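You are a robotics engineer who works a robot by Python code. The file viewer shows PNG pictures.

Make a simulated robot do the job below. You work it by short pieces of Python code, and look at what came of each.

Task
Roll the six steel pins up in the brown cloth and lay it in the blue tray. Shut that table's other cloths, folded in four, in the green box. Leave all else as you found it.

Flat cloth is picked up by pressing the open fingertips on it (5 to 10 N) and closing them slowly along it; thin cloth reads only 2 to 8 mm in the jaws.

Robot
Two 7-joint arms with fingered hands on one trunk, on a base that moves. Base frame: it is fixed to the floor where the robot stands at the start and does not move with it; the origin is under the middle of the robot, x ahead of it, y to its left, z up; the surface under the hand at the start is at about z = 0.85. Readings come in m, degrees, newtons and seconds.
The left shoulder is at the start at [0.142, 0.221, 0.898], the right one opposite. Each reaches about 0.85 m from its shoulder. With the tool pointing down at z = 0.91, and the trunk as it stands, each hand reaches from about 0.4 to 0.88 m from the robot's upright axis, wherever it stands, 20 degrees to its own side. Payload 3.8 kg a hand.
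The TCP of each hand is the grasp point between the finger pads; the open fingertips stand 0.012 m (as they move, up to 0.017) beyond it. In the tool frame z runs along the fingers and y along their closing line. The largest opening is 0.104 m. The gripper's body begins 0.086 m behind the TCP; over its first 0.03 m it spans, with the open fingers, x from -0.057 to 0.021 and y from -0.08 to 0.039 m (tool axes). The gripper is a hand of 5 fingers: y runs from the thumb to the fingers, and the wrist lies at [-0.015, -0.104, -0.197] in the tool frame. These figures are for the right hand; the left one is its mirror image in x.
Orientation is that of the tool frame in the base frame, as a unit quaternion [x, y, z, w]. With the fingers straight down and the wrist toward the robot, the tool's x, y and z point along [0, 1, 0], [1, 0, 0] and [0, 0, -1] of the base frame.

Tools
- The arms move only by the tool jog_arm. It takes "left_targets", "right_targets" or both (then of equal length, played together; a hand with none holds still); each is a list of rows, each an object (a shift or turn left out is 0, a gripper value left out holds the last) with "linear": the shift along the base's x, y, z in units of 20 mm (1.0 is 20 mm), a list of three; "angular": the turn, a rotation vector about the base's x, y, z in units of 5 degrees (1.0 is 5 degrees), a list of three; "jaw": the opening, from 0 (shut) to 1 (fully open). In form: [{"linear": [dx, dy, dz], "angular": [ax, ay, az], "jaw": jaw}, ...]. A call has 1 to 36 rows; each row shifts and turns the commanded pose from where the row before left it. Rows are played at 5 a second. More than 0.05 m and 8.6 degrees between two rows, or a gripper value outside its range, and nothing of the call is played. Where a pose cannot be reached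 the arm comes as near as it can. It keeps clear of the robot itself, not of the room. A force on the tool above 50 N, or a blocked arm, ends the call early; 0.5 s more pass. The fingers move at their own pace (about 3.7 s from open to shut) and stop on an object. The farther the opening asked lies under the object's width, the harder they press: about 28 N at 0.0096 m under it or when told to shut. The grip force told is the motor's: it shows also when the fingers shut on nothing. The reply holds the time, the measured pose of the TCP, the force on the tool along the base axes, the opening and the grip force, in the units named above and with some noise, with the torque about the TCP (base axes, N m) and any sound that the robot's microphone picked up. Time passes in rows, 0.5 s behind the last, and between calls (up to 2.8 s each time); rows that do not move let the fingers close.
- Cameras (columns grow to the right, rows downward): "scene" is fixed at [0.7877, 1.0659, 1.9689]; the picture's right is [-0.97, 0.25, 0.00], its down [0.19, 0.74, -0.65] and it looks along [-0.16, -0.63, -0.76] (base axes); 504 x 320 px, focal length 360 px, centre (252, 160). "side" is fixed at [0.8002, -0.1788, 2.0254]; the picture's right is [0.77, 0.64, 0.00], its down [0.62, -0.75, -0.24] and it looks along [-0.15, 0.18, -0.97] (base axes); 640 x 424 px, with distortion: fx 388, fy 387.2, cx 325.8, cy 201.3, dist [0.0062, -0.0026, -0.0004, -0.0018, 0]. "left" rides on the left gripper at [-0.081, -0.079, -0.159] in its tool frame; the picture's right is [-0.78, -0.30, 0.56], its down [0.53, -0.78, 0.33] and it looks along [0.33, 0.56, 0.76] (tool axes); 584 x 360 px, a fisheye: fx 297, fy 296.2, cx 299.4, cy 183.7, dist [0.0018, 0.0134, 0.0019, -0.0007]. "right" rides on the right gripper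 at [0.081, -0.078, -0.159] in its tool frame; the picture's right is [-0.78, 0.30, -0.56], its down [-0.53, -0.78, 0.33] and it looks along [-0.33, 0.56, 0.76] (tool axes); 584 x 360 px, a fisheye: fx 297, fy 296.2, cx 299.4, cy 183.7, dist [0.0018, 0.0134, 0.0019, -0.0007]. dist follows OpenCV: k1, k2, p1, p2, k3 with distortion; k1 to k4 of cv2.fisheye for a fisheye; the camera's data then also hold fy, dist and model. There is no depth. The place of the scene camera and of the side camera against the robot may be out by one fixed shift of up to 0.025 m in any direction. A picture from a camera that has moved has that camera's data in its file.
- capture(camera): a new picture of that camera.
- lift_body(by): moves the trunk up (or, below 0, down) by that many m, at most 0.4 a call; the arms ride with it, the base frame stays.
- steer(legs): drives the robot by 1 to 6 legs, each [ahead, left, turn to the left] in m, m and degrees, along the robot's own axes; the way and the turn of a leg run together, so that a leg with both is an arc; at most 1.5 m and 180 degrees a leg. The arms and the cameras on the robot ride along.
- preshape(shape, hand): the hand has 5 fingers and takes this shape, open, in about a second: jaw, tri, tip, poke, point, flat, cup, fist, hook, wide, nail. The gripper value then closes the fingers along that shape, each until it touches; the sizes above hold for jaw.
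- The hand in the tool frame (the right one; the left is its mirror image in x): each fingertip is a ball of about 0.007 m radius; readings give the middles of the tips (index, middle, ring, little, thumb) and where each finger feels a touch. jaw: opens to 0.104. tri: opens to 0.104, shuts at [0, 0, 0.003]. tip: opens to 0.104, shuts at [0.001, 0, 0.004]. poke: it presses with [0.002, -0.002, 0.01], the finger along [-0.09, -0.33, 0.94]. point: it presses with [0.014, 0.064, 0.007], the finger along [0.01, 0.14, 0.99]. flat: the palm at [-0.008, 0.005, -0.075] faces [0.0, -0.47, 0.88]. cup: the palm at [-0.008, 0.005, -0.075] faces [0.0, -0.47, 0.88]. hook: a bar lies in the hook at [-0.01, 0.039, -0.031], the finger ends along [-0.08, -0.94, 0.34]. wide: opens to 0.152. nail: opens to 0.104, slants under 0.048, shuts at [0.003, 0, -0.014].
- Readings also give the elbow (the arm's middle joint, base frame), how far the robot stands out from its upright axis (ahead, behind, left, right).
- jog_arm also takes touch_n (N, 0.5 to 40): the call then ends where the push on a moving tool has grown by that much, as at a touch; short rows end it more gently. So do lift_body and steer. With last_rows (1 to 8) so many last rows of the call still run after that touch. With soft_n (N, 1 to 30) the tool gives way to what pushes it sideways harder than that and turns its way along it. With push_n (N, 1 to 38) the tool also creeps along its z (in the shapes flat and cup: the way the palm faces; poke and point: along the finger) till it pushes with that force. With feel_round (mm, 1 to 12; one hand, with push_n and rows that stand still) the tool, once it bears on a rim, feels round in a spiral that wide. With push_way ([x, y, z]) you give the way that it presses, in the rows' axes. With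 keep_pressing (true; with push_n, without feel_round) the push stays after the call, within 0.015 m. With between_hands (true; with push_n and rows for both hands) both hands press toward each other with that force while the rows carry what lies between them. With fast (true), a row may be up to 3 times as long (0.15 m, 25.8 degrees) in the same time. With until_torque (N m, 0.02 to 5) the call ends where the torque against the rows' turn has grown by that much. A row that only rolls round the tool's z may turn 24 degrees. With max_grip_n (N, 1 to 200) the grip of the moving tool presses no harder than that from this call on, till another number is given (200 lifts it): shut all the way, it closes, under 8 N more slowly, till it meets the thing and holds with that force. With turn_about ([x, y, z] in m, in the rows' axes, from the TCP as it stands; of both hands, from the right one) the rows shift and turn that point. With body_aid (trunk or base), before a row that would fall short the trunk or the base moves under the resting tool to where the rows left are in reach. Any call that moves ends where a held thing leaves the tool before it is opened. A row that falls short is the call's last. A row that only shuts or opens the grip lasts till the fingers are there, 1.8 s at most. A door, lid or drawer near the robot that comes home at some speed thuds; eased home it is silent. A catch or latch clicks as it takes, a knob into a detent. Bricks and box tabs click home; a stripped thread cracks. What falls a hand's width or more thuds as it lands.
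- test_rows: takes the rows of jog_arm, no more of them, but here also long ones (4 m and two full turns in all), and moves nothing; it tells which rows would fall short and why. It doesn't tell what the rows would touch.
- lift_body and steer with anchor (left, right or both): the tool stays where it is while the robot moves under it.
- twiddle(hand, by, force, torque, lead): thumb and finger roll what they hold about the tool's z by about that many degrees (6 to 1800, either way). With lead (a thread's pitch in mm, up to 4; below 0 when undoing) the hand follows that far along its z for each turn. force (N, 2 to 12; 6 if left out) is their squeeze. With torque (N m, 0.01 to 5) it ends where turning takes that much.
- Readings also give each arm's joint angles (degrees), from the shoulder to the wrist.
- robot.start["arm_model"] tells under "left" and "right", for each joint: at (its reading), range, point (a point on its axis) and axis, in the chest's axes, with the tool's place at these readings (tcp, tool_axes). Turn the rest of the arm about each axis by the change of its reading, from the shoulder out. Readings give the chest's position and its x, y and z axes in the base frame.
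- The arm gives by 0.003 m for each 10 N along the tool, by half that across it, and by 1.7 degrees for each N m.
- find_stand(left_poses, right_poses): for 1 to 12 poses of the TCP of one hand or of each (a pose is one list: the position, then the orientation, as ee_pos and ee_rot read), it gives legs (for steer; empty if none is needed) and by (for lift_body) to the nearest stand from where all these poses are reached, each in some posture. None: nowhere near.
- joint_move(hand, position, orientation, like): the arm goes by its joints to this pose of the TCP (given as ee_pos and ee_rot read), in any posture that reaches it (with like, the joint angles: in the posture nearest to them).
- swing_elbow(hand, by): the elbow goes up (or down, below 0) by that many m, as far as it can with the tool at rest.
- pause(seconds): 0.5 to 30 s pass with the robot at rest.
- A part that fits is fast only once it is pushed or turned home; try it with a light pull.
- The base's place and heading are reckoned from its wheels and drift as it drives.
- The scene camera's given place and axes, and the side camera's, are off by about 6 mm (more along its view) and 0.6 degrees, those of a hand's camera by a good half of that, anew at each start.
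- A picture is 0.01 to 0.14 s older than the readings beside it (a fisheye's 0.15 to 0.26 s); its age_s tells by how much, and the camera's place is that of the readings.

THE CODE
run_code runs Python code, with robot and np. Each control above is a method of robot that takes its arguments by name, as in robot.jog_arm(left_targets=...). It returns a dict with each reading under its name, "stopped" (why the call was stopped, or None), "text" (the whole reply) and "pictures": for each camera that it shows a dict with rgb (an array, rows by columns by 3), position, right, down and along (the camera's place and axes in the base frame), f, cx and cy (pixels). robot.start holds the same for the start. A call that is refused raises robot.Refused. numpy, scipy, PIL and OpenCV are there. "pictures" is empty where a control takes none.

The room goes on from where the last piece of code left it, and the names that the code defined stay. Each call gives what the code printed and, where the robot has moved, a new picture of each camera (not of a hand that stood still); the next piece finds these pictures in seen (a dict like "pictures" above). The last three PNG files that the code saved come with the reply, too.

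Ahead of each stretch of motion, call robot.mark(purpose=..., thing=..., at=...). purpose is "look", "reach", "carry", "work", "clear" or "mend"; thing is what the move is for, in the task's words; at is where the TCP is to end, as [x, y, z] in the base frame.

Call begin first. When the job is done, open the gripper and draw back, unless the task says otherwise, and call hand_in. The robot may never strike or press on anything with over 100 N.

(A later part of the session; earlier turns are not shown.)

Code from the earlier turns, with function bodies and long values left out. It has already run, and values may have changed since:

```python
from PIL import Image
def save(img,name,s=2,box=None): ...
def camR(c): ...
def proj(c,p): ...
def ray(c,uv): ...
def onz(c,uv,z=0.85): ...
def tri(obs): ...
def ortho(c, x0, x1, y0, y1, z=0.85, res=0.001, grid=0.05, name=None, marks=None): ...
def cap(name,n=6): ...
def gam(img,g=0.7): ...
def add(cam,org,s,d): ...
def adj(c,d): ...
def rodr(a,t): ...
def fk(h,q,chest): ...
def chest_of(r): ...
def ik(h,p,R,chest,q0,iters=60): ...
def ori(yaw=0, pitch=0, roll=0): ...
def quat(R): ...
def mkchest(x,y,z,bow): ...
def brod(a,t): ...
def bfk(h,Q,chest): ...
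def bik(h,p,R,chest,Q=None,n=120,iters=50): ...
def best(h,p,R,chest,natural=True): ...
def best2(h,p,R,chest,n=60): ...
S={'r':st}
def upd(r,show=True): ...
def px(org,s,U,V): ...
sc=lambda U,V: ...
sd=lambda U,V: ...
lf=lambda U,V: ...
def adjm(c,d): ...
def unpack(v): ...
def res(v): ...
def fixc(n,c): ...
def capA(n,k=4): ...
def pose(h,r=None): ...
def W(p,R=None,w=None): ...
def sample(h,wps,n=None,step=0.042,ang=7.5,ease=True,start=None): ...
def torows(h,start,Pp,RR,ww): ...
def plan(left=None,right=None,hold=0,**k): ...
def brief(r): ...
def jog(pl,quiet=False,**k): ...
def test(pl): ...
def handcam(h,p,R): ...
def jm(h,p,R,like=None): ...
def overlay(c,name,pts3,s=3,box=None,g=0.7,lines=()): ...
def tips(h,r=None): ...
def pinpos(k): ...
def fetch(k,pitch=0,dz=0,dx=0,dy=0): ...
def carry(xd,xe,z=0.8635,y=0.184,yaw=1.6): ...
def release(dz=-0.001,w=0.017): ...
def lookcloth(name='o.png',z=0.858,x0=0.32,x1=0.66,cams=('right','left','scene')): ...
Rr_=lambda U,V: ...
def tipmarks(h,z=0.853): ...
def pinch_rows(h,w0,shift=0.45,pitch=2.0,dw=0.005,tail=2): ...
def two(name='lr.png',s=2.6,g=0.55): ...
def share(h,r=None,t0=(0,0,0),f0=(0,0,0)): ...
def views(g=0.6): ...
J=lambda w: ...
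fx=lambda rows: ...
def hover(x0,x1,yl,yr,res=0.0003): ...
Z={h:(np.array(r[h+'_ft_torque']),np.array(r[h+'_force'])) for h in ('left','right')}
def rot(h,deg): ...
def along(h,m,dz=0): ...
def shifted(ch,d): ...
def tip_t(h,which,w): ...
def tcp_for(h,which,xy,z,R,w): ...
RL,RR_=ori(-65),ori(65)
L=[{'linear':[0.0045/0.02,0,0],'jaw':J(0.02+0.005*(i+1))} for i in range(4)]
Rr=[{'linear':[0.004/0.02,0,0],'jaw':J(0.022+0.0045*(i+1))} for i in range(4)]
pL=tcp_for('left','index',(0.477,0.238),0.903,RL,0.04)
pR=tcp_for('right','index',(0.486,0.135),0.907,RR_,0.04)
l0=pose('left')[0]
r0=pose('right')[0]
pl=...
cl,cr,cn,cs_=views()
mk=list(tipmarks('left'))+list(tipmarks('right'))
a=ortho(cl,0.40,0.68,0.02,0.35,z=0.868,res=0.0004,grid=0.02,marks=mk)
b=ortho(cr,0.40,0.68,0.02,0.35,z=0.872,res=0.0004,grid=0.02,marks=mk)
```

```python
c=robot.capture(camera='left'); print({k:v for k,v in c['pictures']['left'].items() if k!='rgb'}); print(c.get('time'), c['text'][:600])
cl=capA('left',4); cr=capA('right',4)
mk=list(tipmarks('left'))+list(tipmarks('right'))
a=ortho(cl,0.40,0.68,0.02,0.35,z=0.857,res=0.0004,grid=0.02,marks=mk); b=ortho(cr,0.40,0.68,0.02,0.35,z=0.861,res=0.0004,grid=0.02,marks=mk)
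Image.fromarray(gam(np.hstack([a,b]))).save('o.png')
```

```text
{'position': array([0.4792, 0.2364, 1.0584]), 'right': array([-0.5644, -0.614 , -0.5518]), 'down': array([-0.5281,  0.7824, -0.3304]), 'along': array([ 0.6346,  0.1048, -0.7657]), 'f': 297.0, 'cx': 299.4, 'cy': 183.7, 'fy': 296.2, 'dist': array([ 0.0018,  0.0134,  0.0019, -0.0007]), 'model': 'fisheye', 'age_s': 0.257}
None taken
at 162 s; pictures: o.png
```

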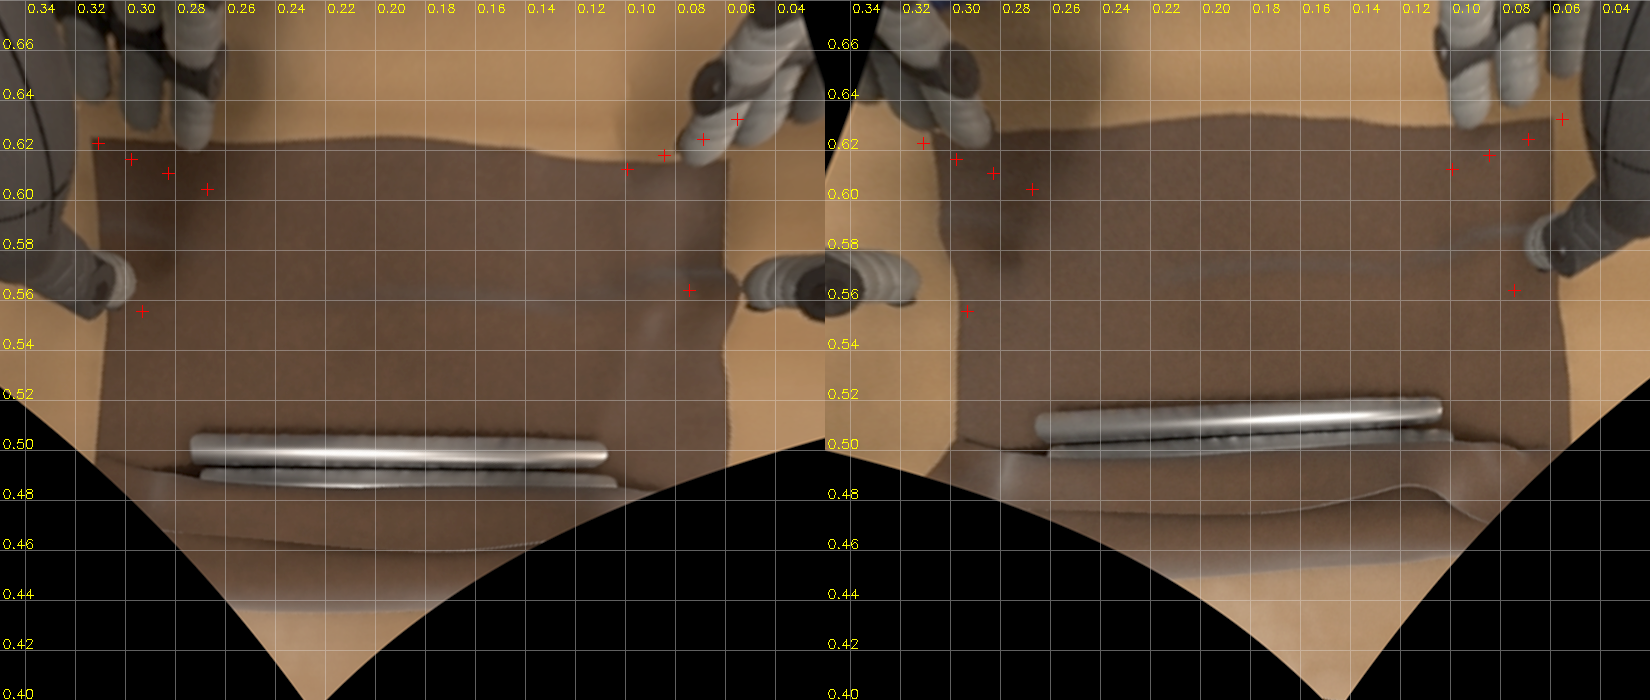

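```python
pl=plan(left=[W(pL+[0.03,0.005,0.012],ori(-52)),W(pL,RL)],right=[W(pR+[0.03,-0.005,0.012],ori(52)),W(pR,RR_)])
r=jog(pl)
def both(x0=0.40,x1=0.68,zl=0.857,dz=0.004,y0=0.02,y1=0.35,res=0.0004,name='o.png'):
    cl=capA('left',4); cr=capA('right',4)
    mk=list(tipmarks('left'))+list(tipmarks('right'))
    a=ortho(cl,x0,x1,y0,y1,z=zl,res=res,grid=0.02,marks=mk); b=ortho(cr,x0,x1,y0,y1,z=zl+dz,res=res,grid=0.02,marks=mk)
    Image.fromarray(gam(np.hstack([a,b]))).save(name); return cl,cr
views(); both(zl=0.868);
```

```text
t=164.6 stopped=None
 left pos [0.4708 0.2648 0.9027] F [0.4, -0.3, 0.7] w 0.0417 g 0.1 q [ 38  31 -38  93  63 -71 -30] el [0.16 0.54 1.05]
 right pos [0.4804 0.1077 0.907 ] F [0.3, 0.2, 0.2] w 0.0398 g 0.1 q [ 40  28 -39  90  62 -72 -31] el [ 0.17 -0.16  1.05]
  | left joints allow a turn about the tool's z of: [140.0, -140.0]
  | right joints allow a turn about the tool's z of: [140.0, -100.0]
at 165 s; pictures: scene, right, left, side, fix.png, hands.png, o.png
```

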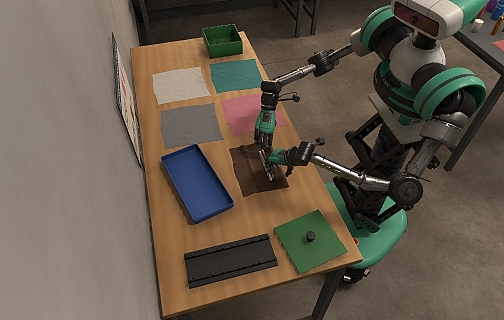

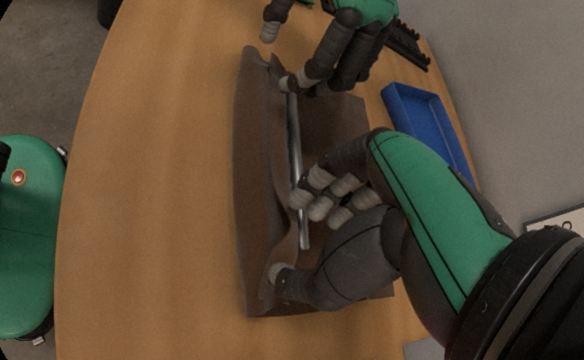

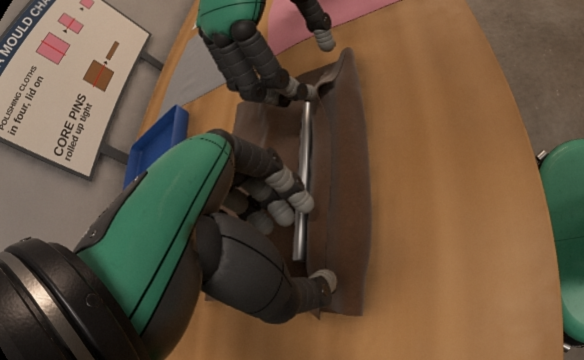

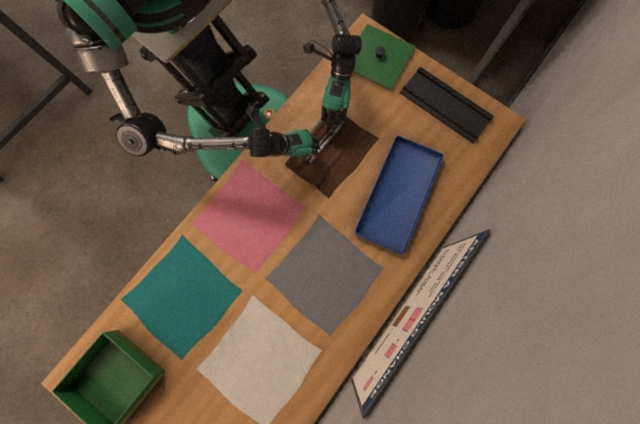

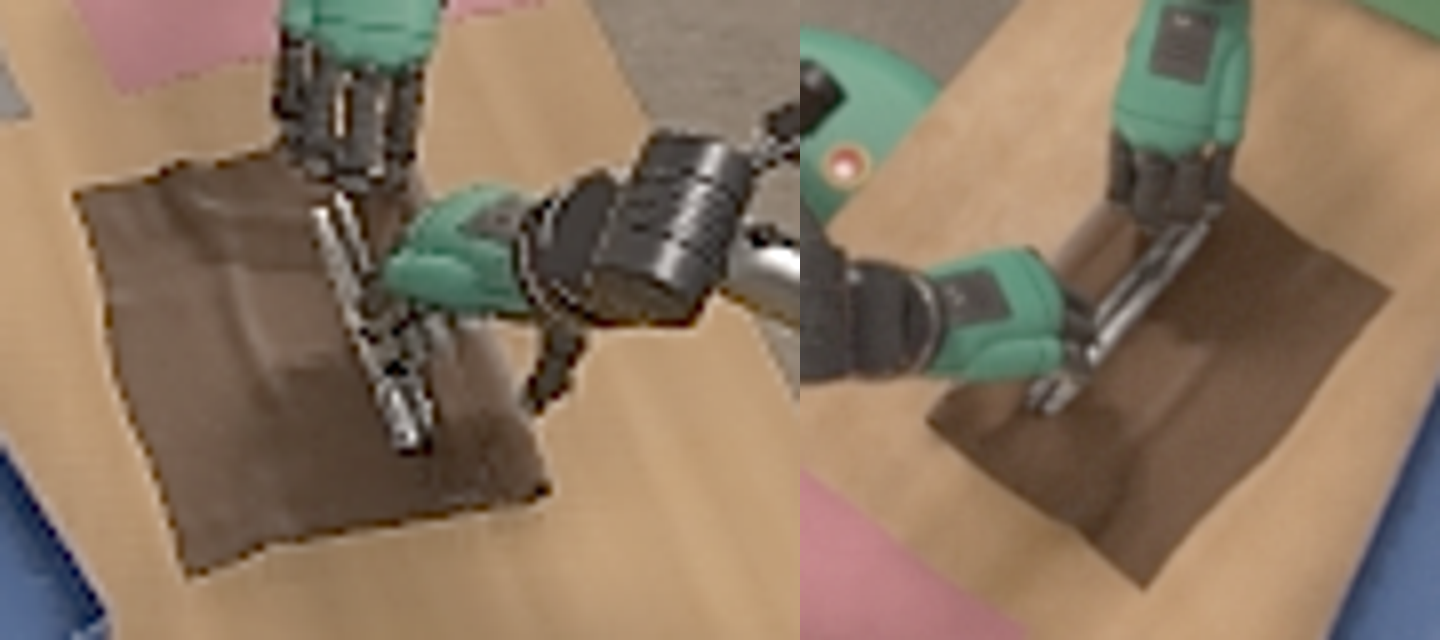

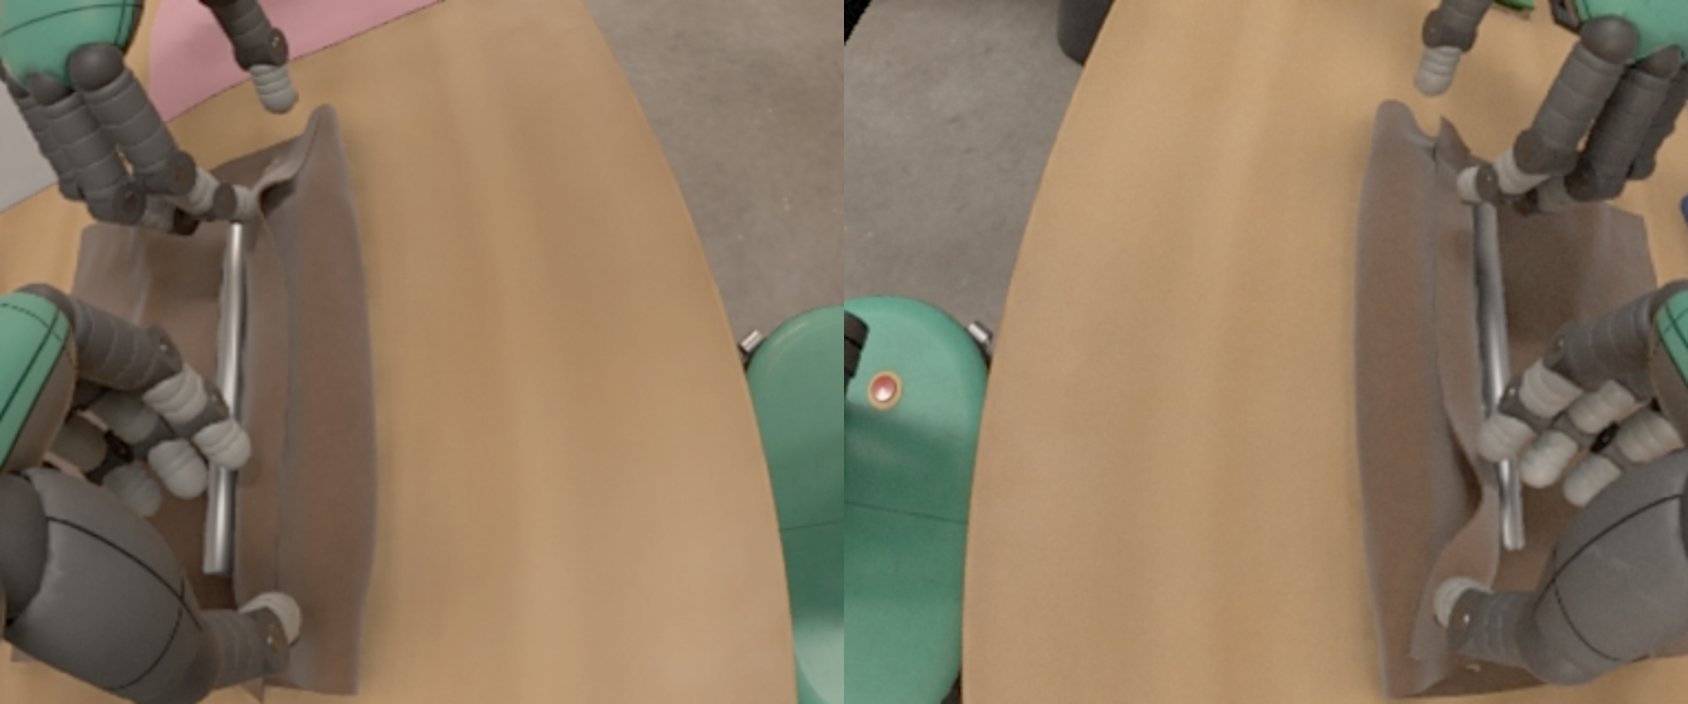

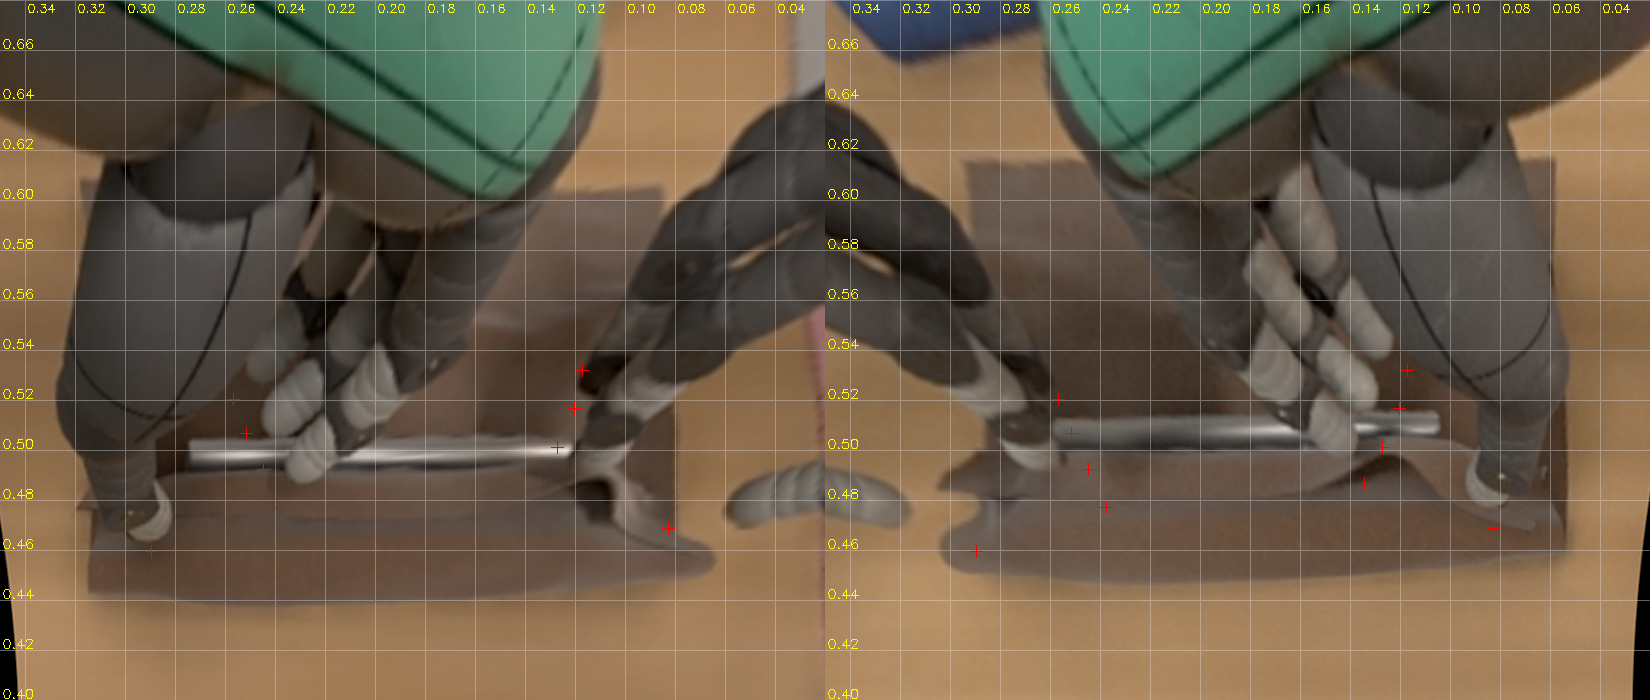

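```python
Z['left']=(np.array(S['r']['left_ft_torque']),np.array(S['r']['left_force'])); Z['right']=(np.array(S['r']['right_ft_torque']),np.array(S['r']['right_force']))
robot.mark(purpose='work',thing='brown cloth',at=[0.525,0.265,0.876])
r=jog(plan(left=[W([0.4715,0.265,0.882],RL)],right=[W([0.477,0.108,0.887],RR_)],n=2))
st={'linear':[0,0,0]}
rows=[st,st]+[{'linear':[0.0045/0.02,0,0]}]*6
r=jog(dict(left_targets=rows,right_targets=rows),push_n=2.5)
views(); both(zl=0.866);
```

```text
t=165.3 stopped=None
 left pos [0.4713 0.2646 0.8822] F [0.4, -0.3, 0.6] w 0.0417 g 0.0 q [ 36  31 -39  91  63 -68 -33] el [0.16 0.53 1.04]
 right pos [0.4763 0.1081 0.8871] F [-0.2, 0.3, -0.1] w 0.0398 g 0.1 q [ 38  28 -39  90  62 -69 -32] el [ 0.17 -0.16  1.04]
  | left joints allow a turn about the tool's z of: [130.0, -140.0]
  | right joints allow a turn about the tool's z of: [140.0, -90.0]
t=167.5 stopped=None
 left pos [0.4984 0.2642 0.8747] F [0.3, -0.2, 0.4] w 0.0417 g 0.0 q [ 40  27 -39  83  64 -67 -37] el [0.18 0.52 1.05]
 right pos [0.5036 0.1084 0.879 ] F [-0.2, 0.0, -0.1] w 0.0398 g 0.0 q [ 41  25 -40  81  63 -68 -37] el [ 0.18 -0.14  1.05]
  | left joints allow a turn about the tool's z of: [70.0, -160.0]
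  | right joints allow a turn about the tool's z of: [180.0, -70.0]
at 168 s; pictures: scene, right, left, side, fix.png, hands.png, o.png
```

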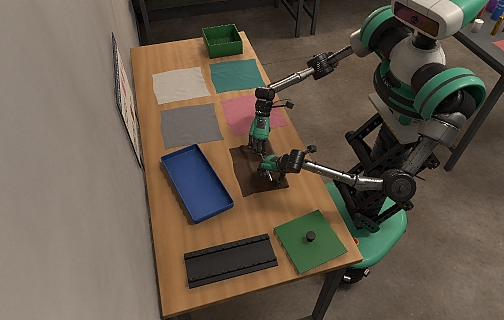

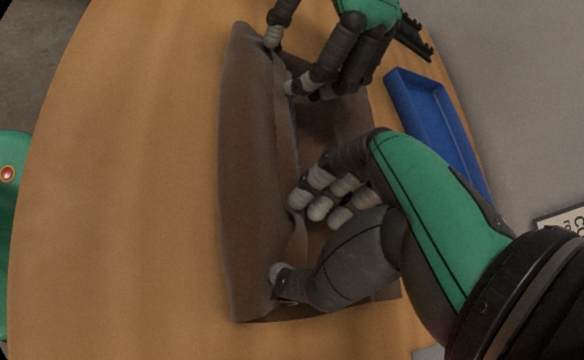

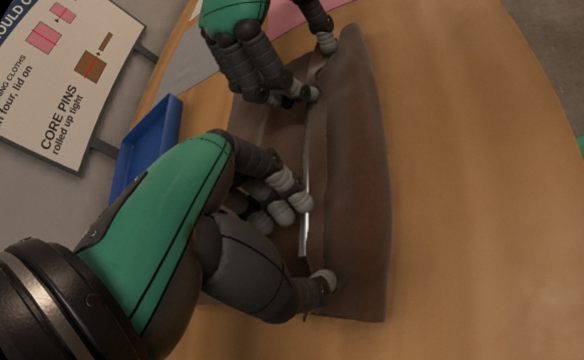

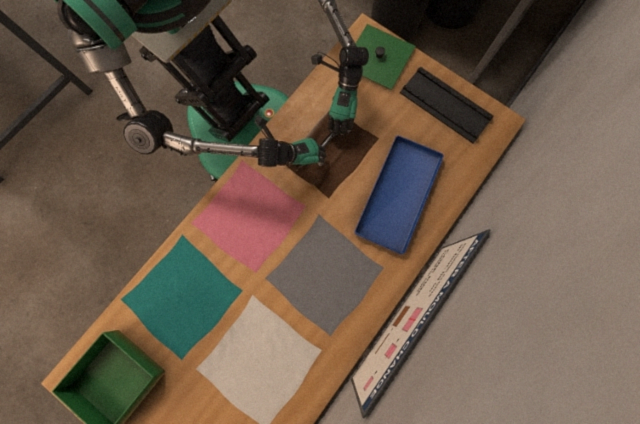

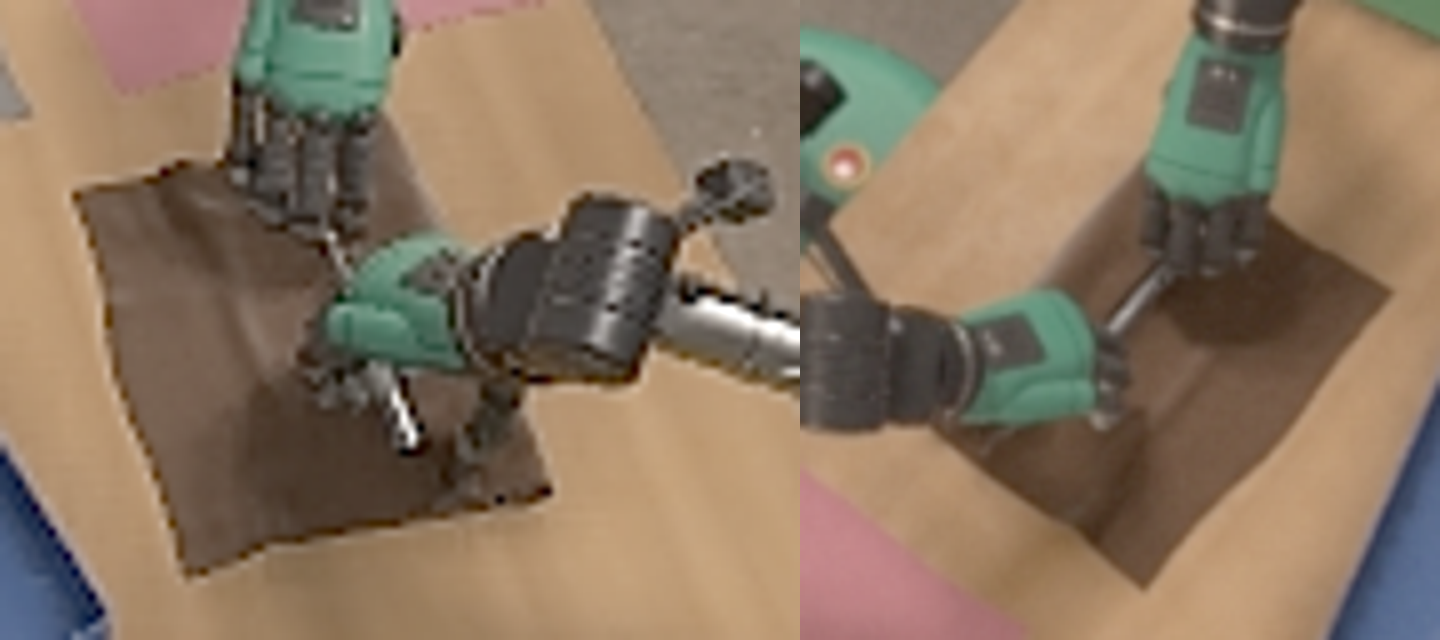

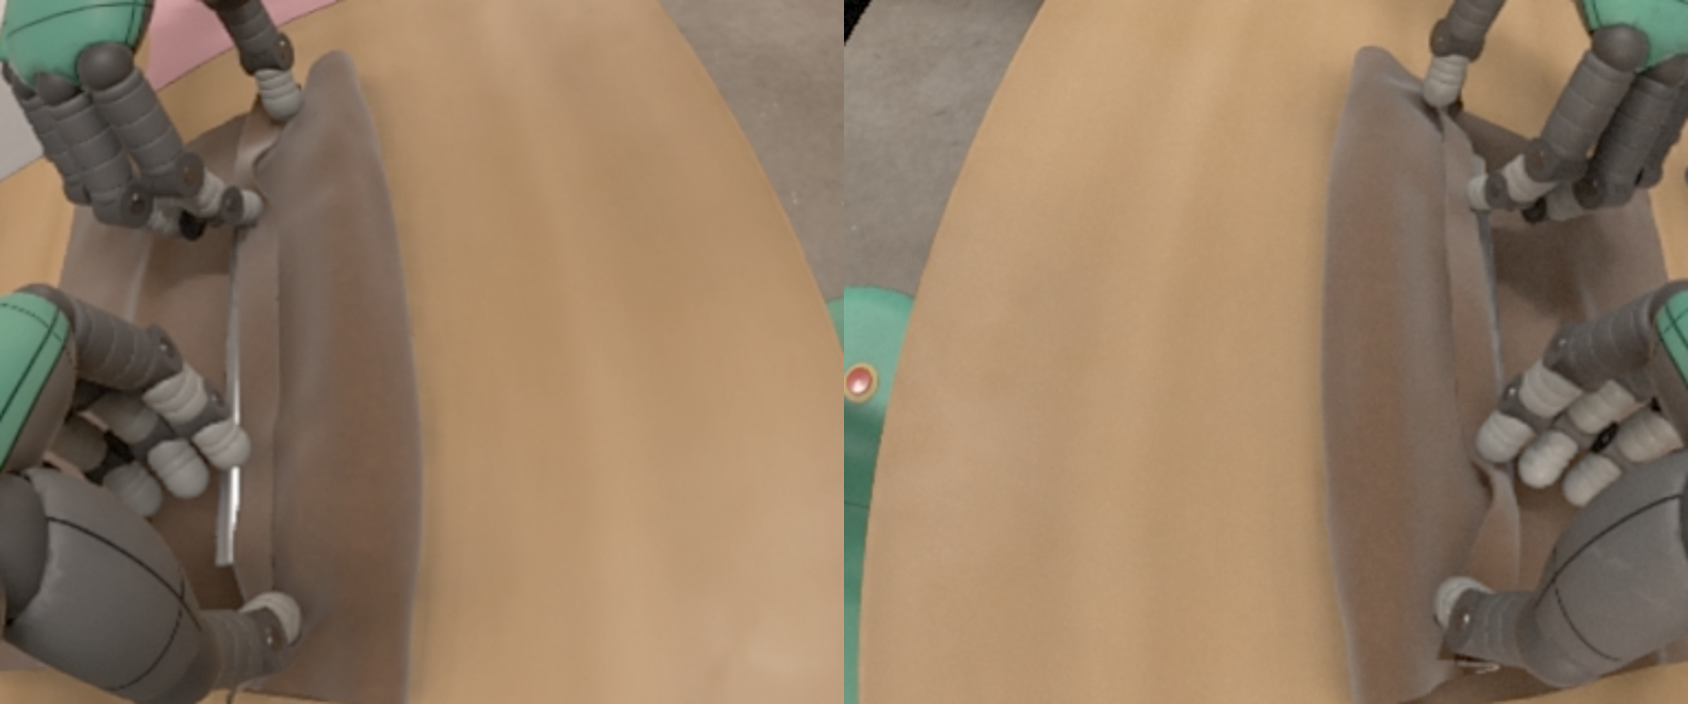

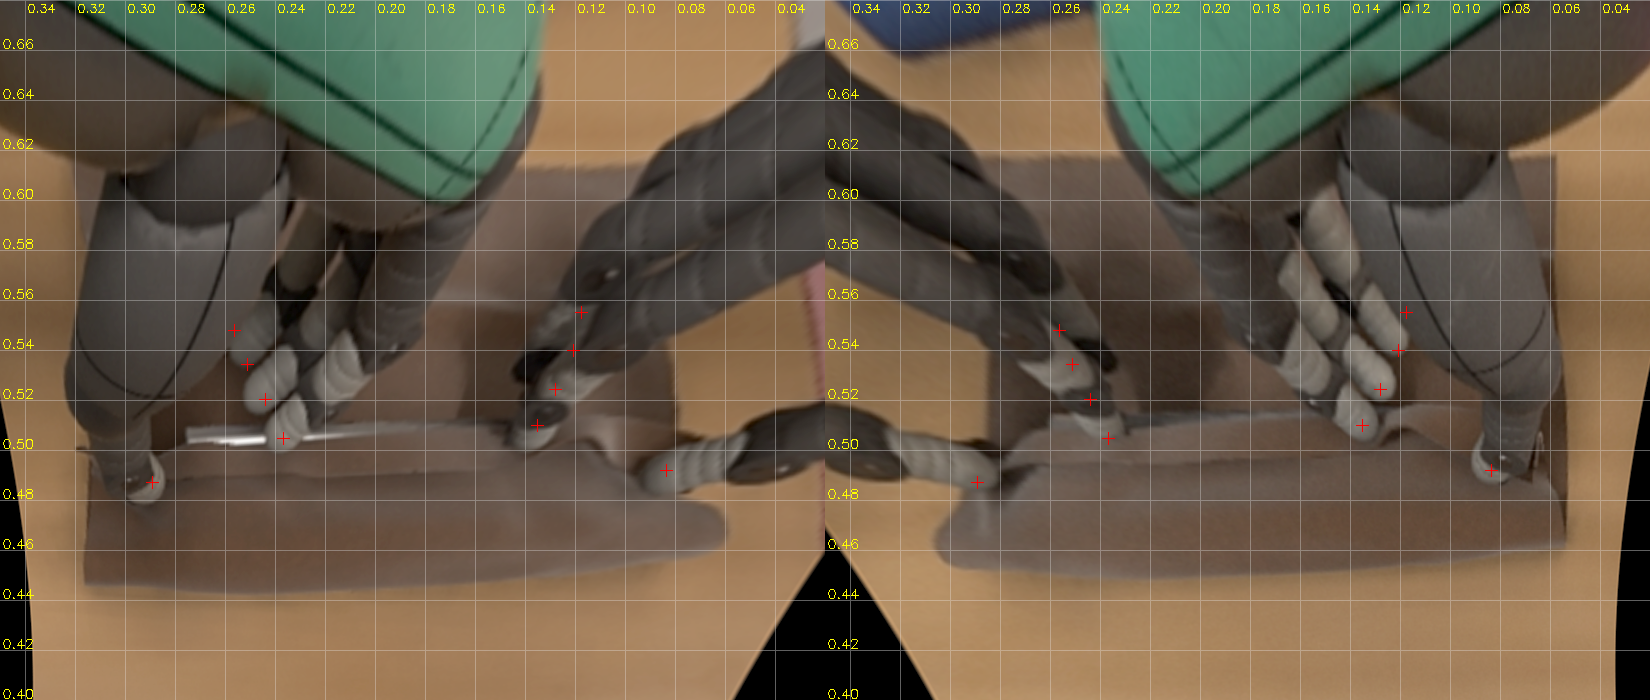

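```python
l0=pose('left')[0]; r0=pose('right')[0]
r=jog(plan(left=[W(l0+[-0.005,0,0.007],RL),W([0.4865,0.263,0.880]),W([0.486,0.263,0.8745])],right=[W(r0+[-0.004,0.004,0.007],RR_),W([0.4945,0.120,0.885]),W([0.494,0.121,0.879])],n=4))
rows=[st]*3
r=jog(dict(left_targets=rows,right_targets=rows),push_n=3)
```

```text
t=168.9 stopped=None
 left pos [0.4857 0.2642 0.8744] F [0.3, -0.1, 0.5] w 0.0417 g 0.2 q [ 38  28 -40  86  63 -68 -35] el [0.17 0.52 1.04]
 right pos [0.4941 0.1211 0.8793] F [0.1, 0.3, 1.8] w 0.0398 g 0.1 q [ 41  24 -41  83  61 -68 -34] el [ 0.18 -0.14  1.04]
  | left joints allow a turn about the tool's z of: [80.0, -150.0]
  | right joints allow a turn about the tool's z of: [150.0, -70.0]
t=169.8 stopped=None
 left pos [0.4858 0.2644 0.8722] F [0.2, 0.1, 1.0] w 0.0417 g 0.0 q [ 38  28 -40  86  63 -68 -36] el [0.17 0.52 1.04]
 right pos [0.4941 0.1208 0.879 ] F [0.2, 0.3, 2.6] w 0.0404 g 0.0 q [ 41  24 -41  83  61 -68 -34] el [ 0.18 -0.14  1.04]
  | left_mean force: [0.32, 0.07, 0.69]
  | right_mean force: [0.26, 0.3, 2.23]
  | left joints allow a turn about the tool's z of: [80.0, -150.0]
  | right joints allow a turn about the tool's z of: [150.0, -70.0]
at 170 s; pictures: scene, right, left, side
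```

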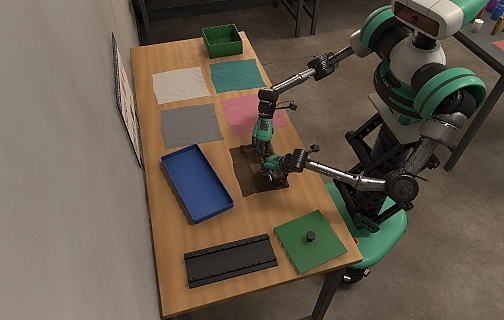

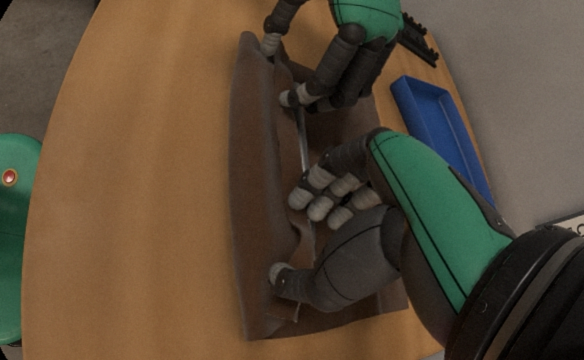

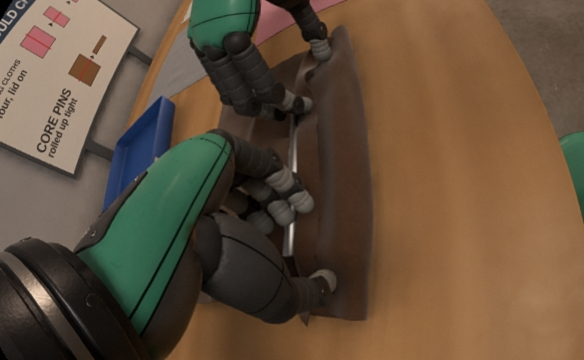

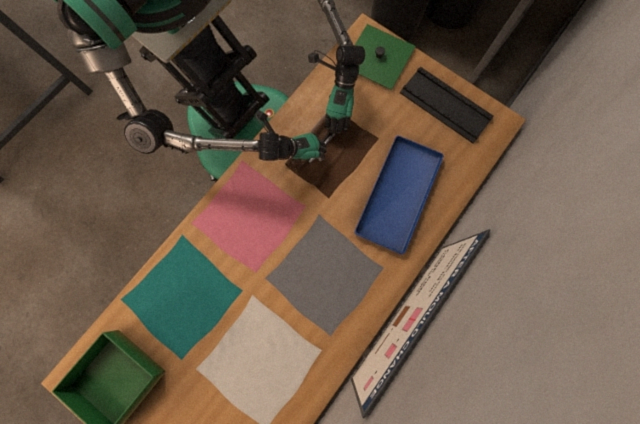

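```python
a,b=capA('left',4),capA('right',4)
Image.fromarray(np.hstack([np.array(Image.fromarray(gam(a['rgb'],0.55)).crop((220,10,400,340)).resize((720,1320),Image.BICUBIC)),np.array(Image.fromarray(gam(b['rgb'],0.55)).crop((200,10,380,340)).resize((720,1320),Image.BICUBIC))])).save('hands.png')
both(zl=0.862,x0=0.42,x1=0.56,res=0.0004);
print([l for l in S['r']['text'].split('\n') if 'touch' in l or 'fingertips' in l])
```

```text
['left_fingertips: [[-0.0057, 0.0275, 0.0035], [0.0112, 0.0274, 0.0038], [0.027, 0.0272, -0.0003], [0.0416, 0.0283, -0.0118], [0.0004, -0.0274, 0.0028]]', 'right_fingertips: [[0.0061, 0.0263, 0.0043], [-0.0106, 0.0266, 0.0042], [-0.0276, 0.0267, 0.0002], [-0.043, 0.0303, -0.0129], [0.0001, -0.0273, 0.0022]]']
at 170 s; pictures: hands.png, o.png
```

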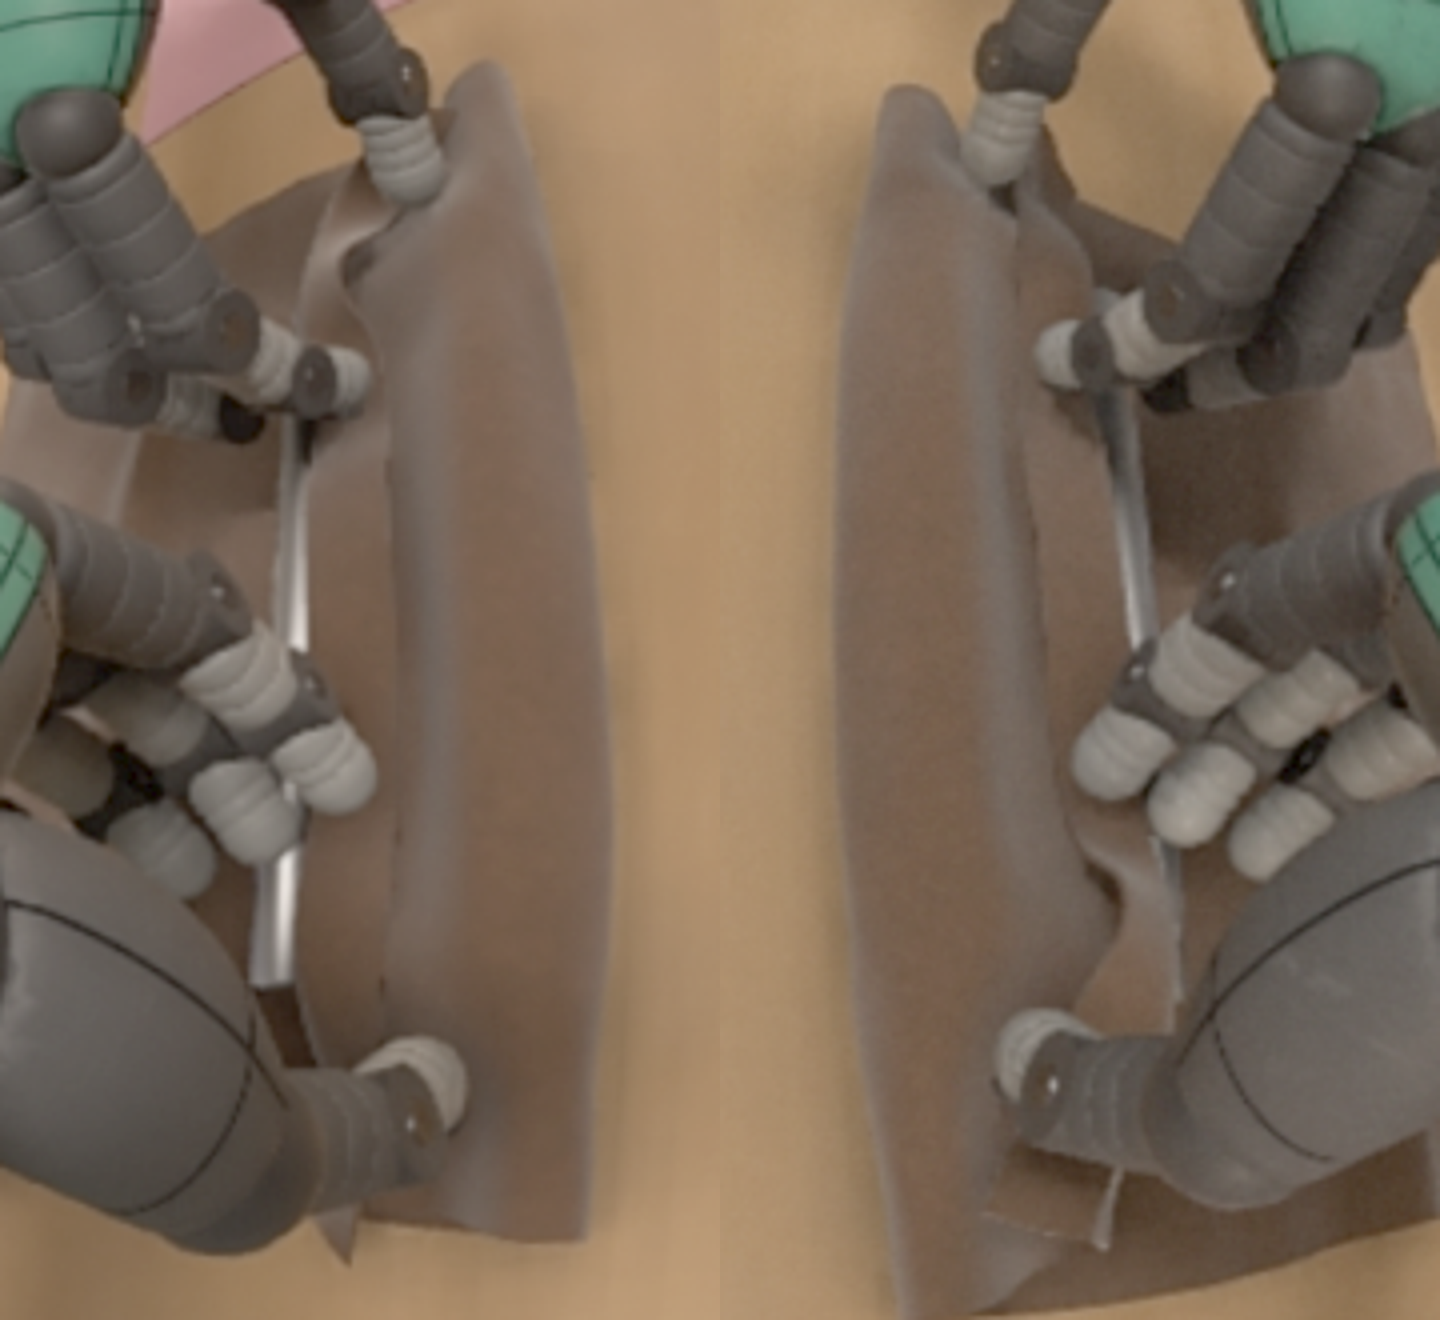

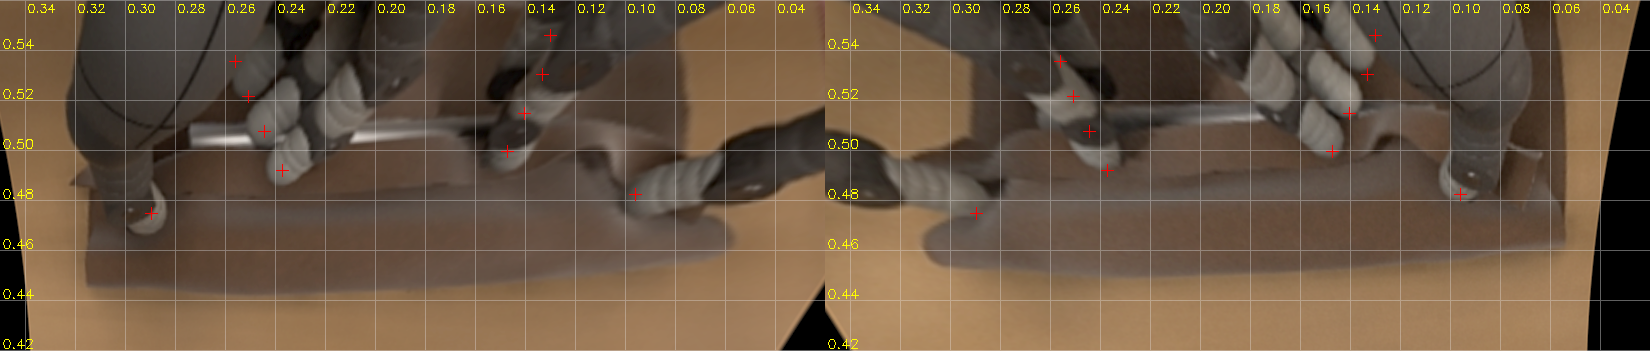

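```python
L=[{'linear':[0,0,-0.001/0.02]}]+[{'linear':[0.0045/0.02,0,0]} for i in range(8)]
Rr=[{'linear':[0,-0.005/0.02,-0.001/0.02]}]+[{'linear':[0.0045/0.02,0,(-0.001 if i==0 else 0)/0.02]} for i in range(8)]
r=jog(dict(left_targets=L,right_targets=Rr),push_n=3)
def strip(box_l=(200,10,420,350),box_r=(180,10,400,350),s=3.6,name='hands.png',g=0.55):
    a,b=capA('left',4),capA('right',4)
    f=lambda c,bx: np.array(Image.fromarray(gam(c['rgb'],g)).crop(bx).resize((int((bx[2]-bx[0])*s),int((bx[3]-bx[1])*s)),Image.BICUBIC))
    Image.fromarray(np.hstack([f(a,box_l),f(b,box_r)])).save(name); return a,b
views(); strip((230,10,450,350),(150,10,370,350)); both(zl=0.858,x0=0.42,x1=0.66);
```

```text
t=172.2 stopped=None
 left pos [0.5215 0.2632 0.8712] F [-0.2, -0.5, 2.3] w 0.0406 g 0.0 q [ 44  24 -40  75  64 -68 -41] el [0.19 0.5  1.05]
 right pos [0.5297 0.116  0.8769] F [-0.8, 0.7, 2.0] w 0.0406 g 0.0 q [ 46  20 -40  72  63 -68 -40] el [ 0.2  -0.12  1.06]
  | left_touch: [[-0.002, 0.0297, 0.0113], -, -, -, -]
  | right_touch: [[0.0019, 0.0277, 0.0112], [-0.0066, 0.0256, 0.0127], -, -, -]
  | left joints allow a turn about the tool's z of: [50.0, -170.0]
  | right joints allow a turn about the tool's z of: [160.0, -50.0]
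at 174 s; pictures: scene, right, left, side, fix.png, hands.png, o.png
```

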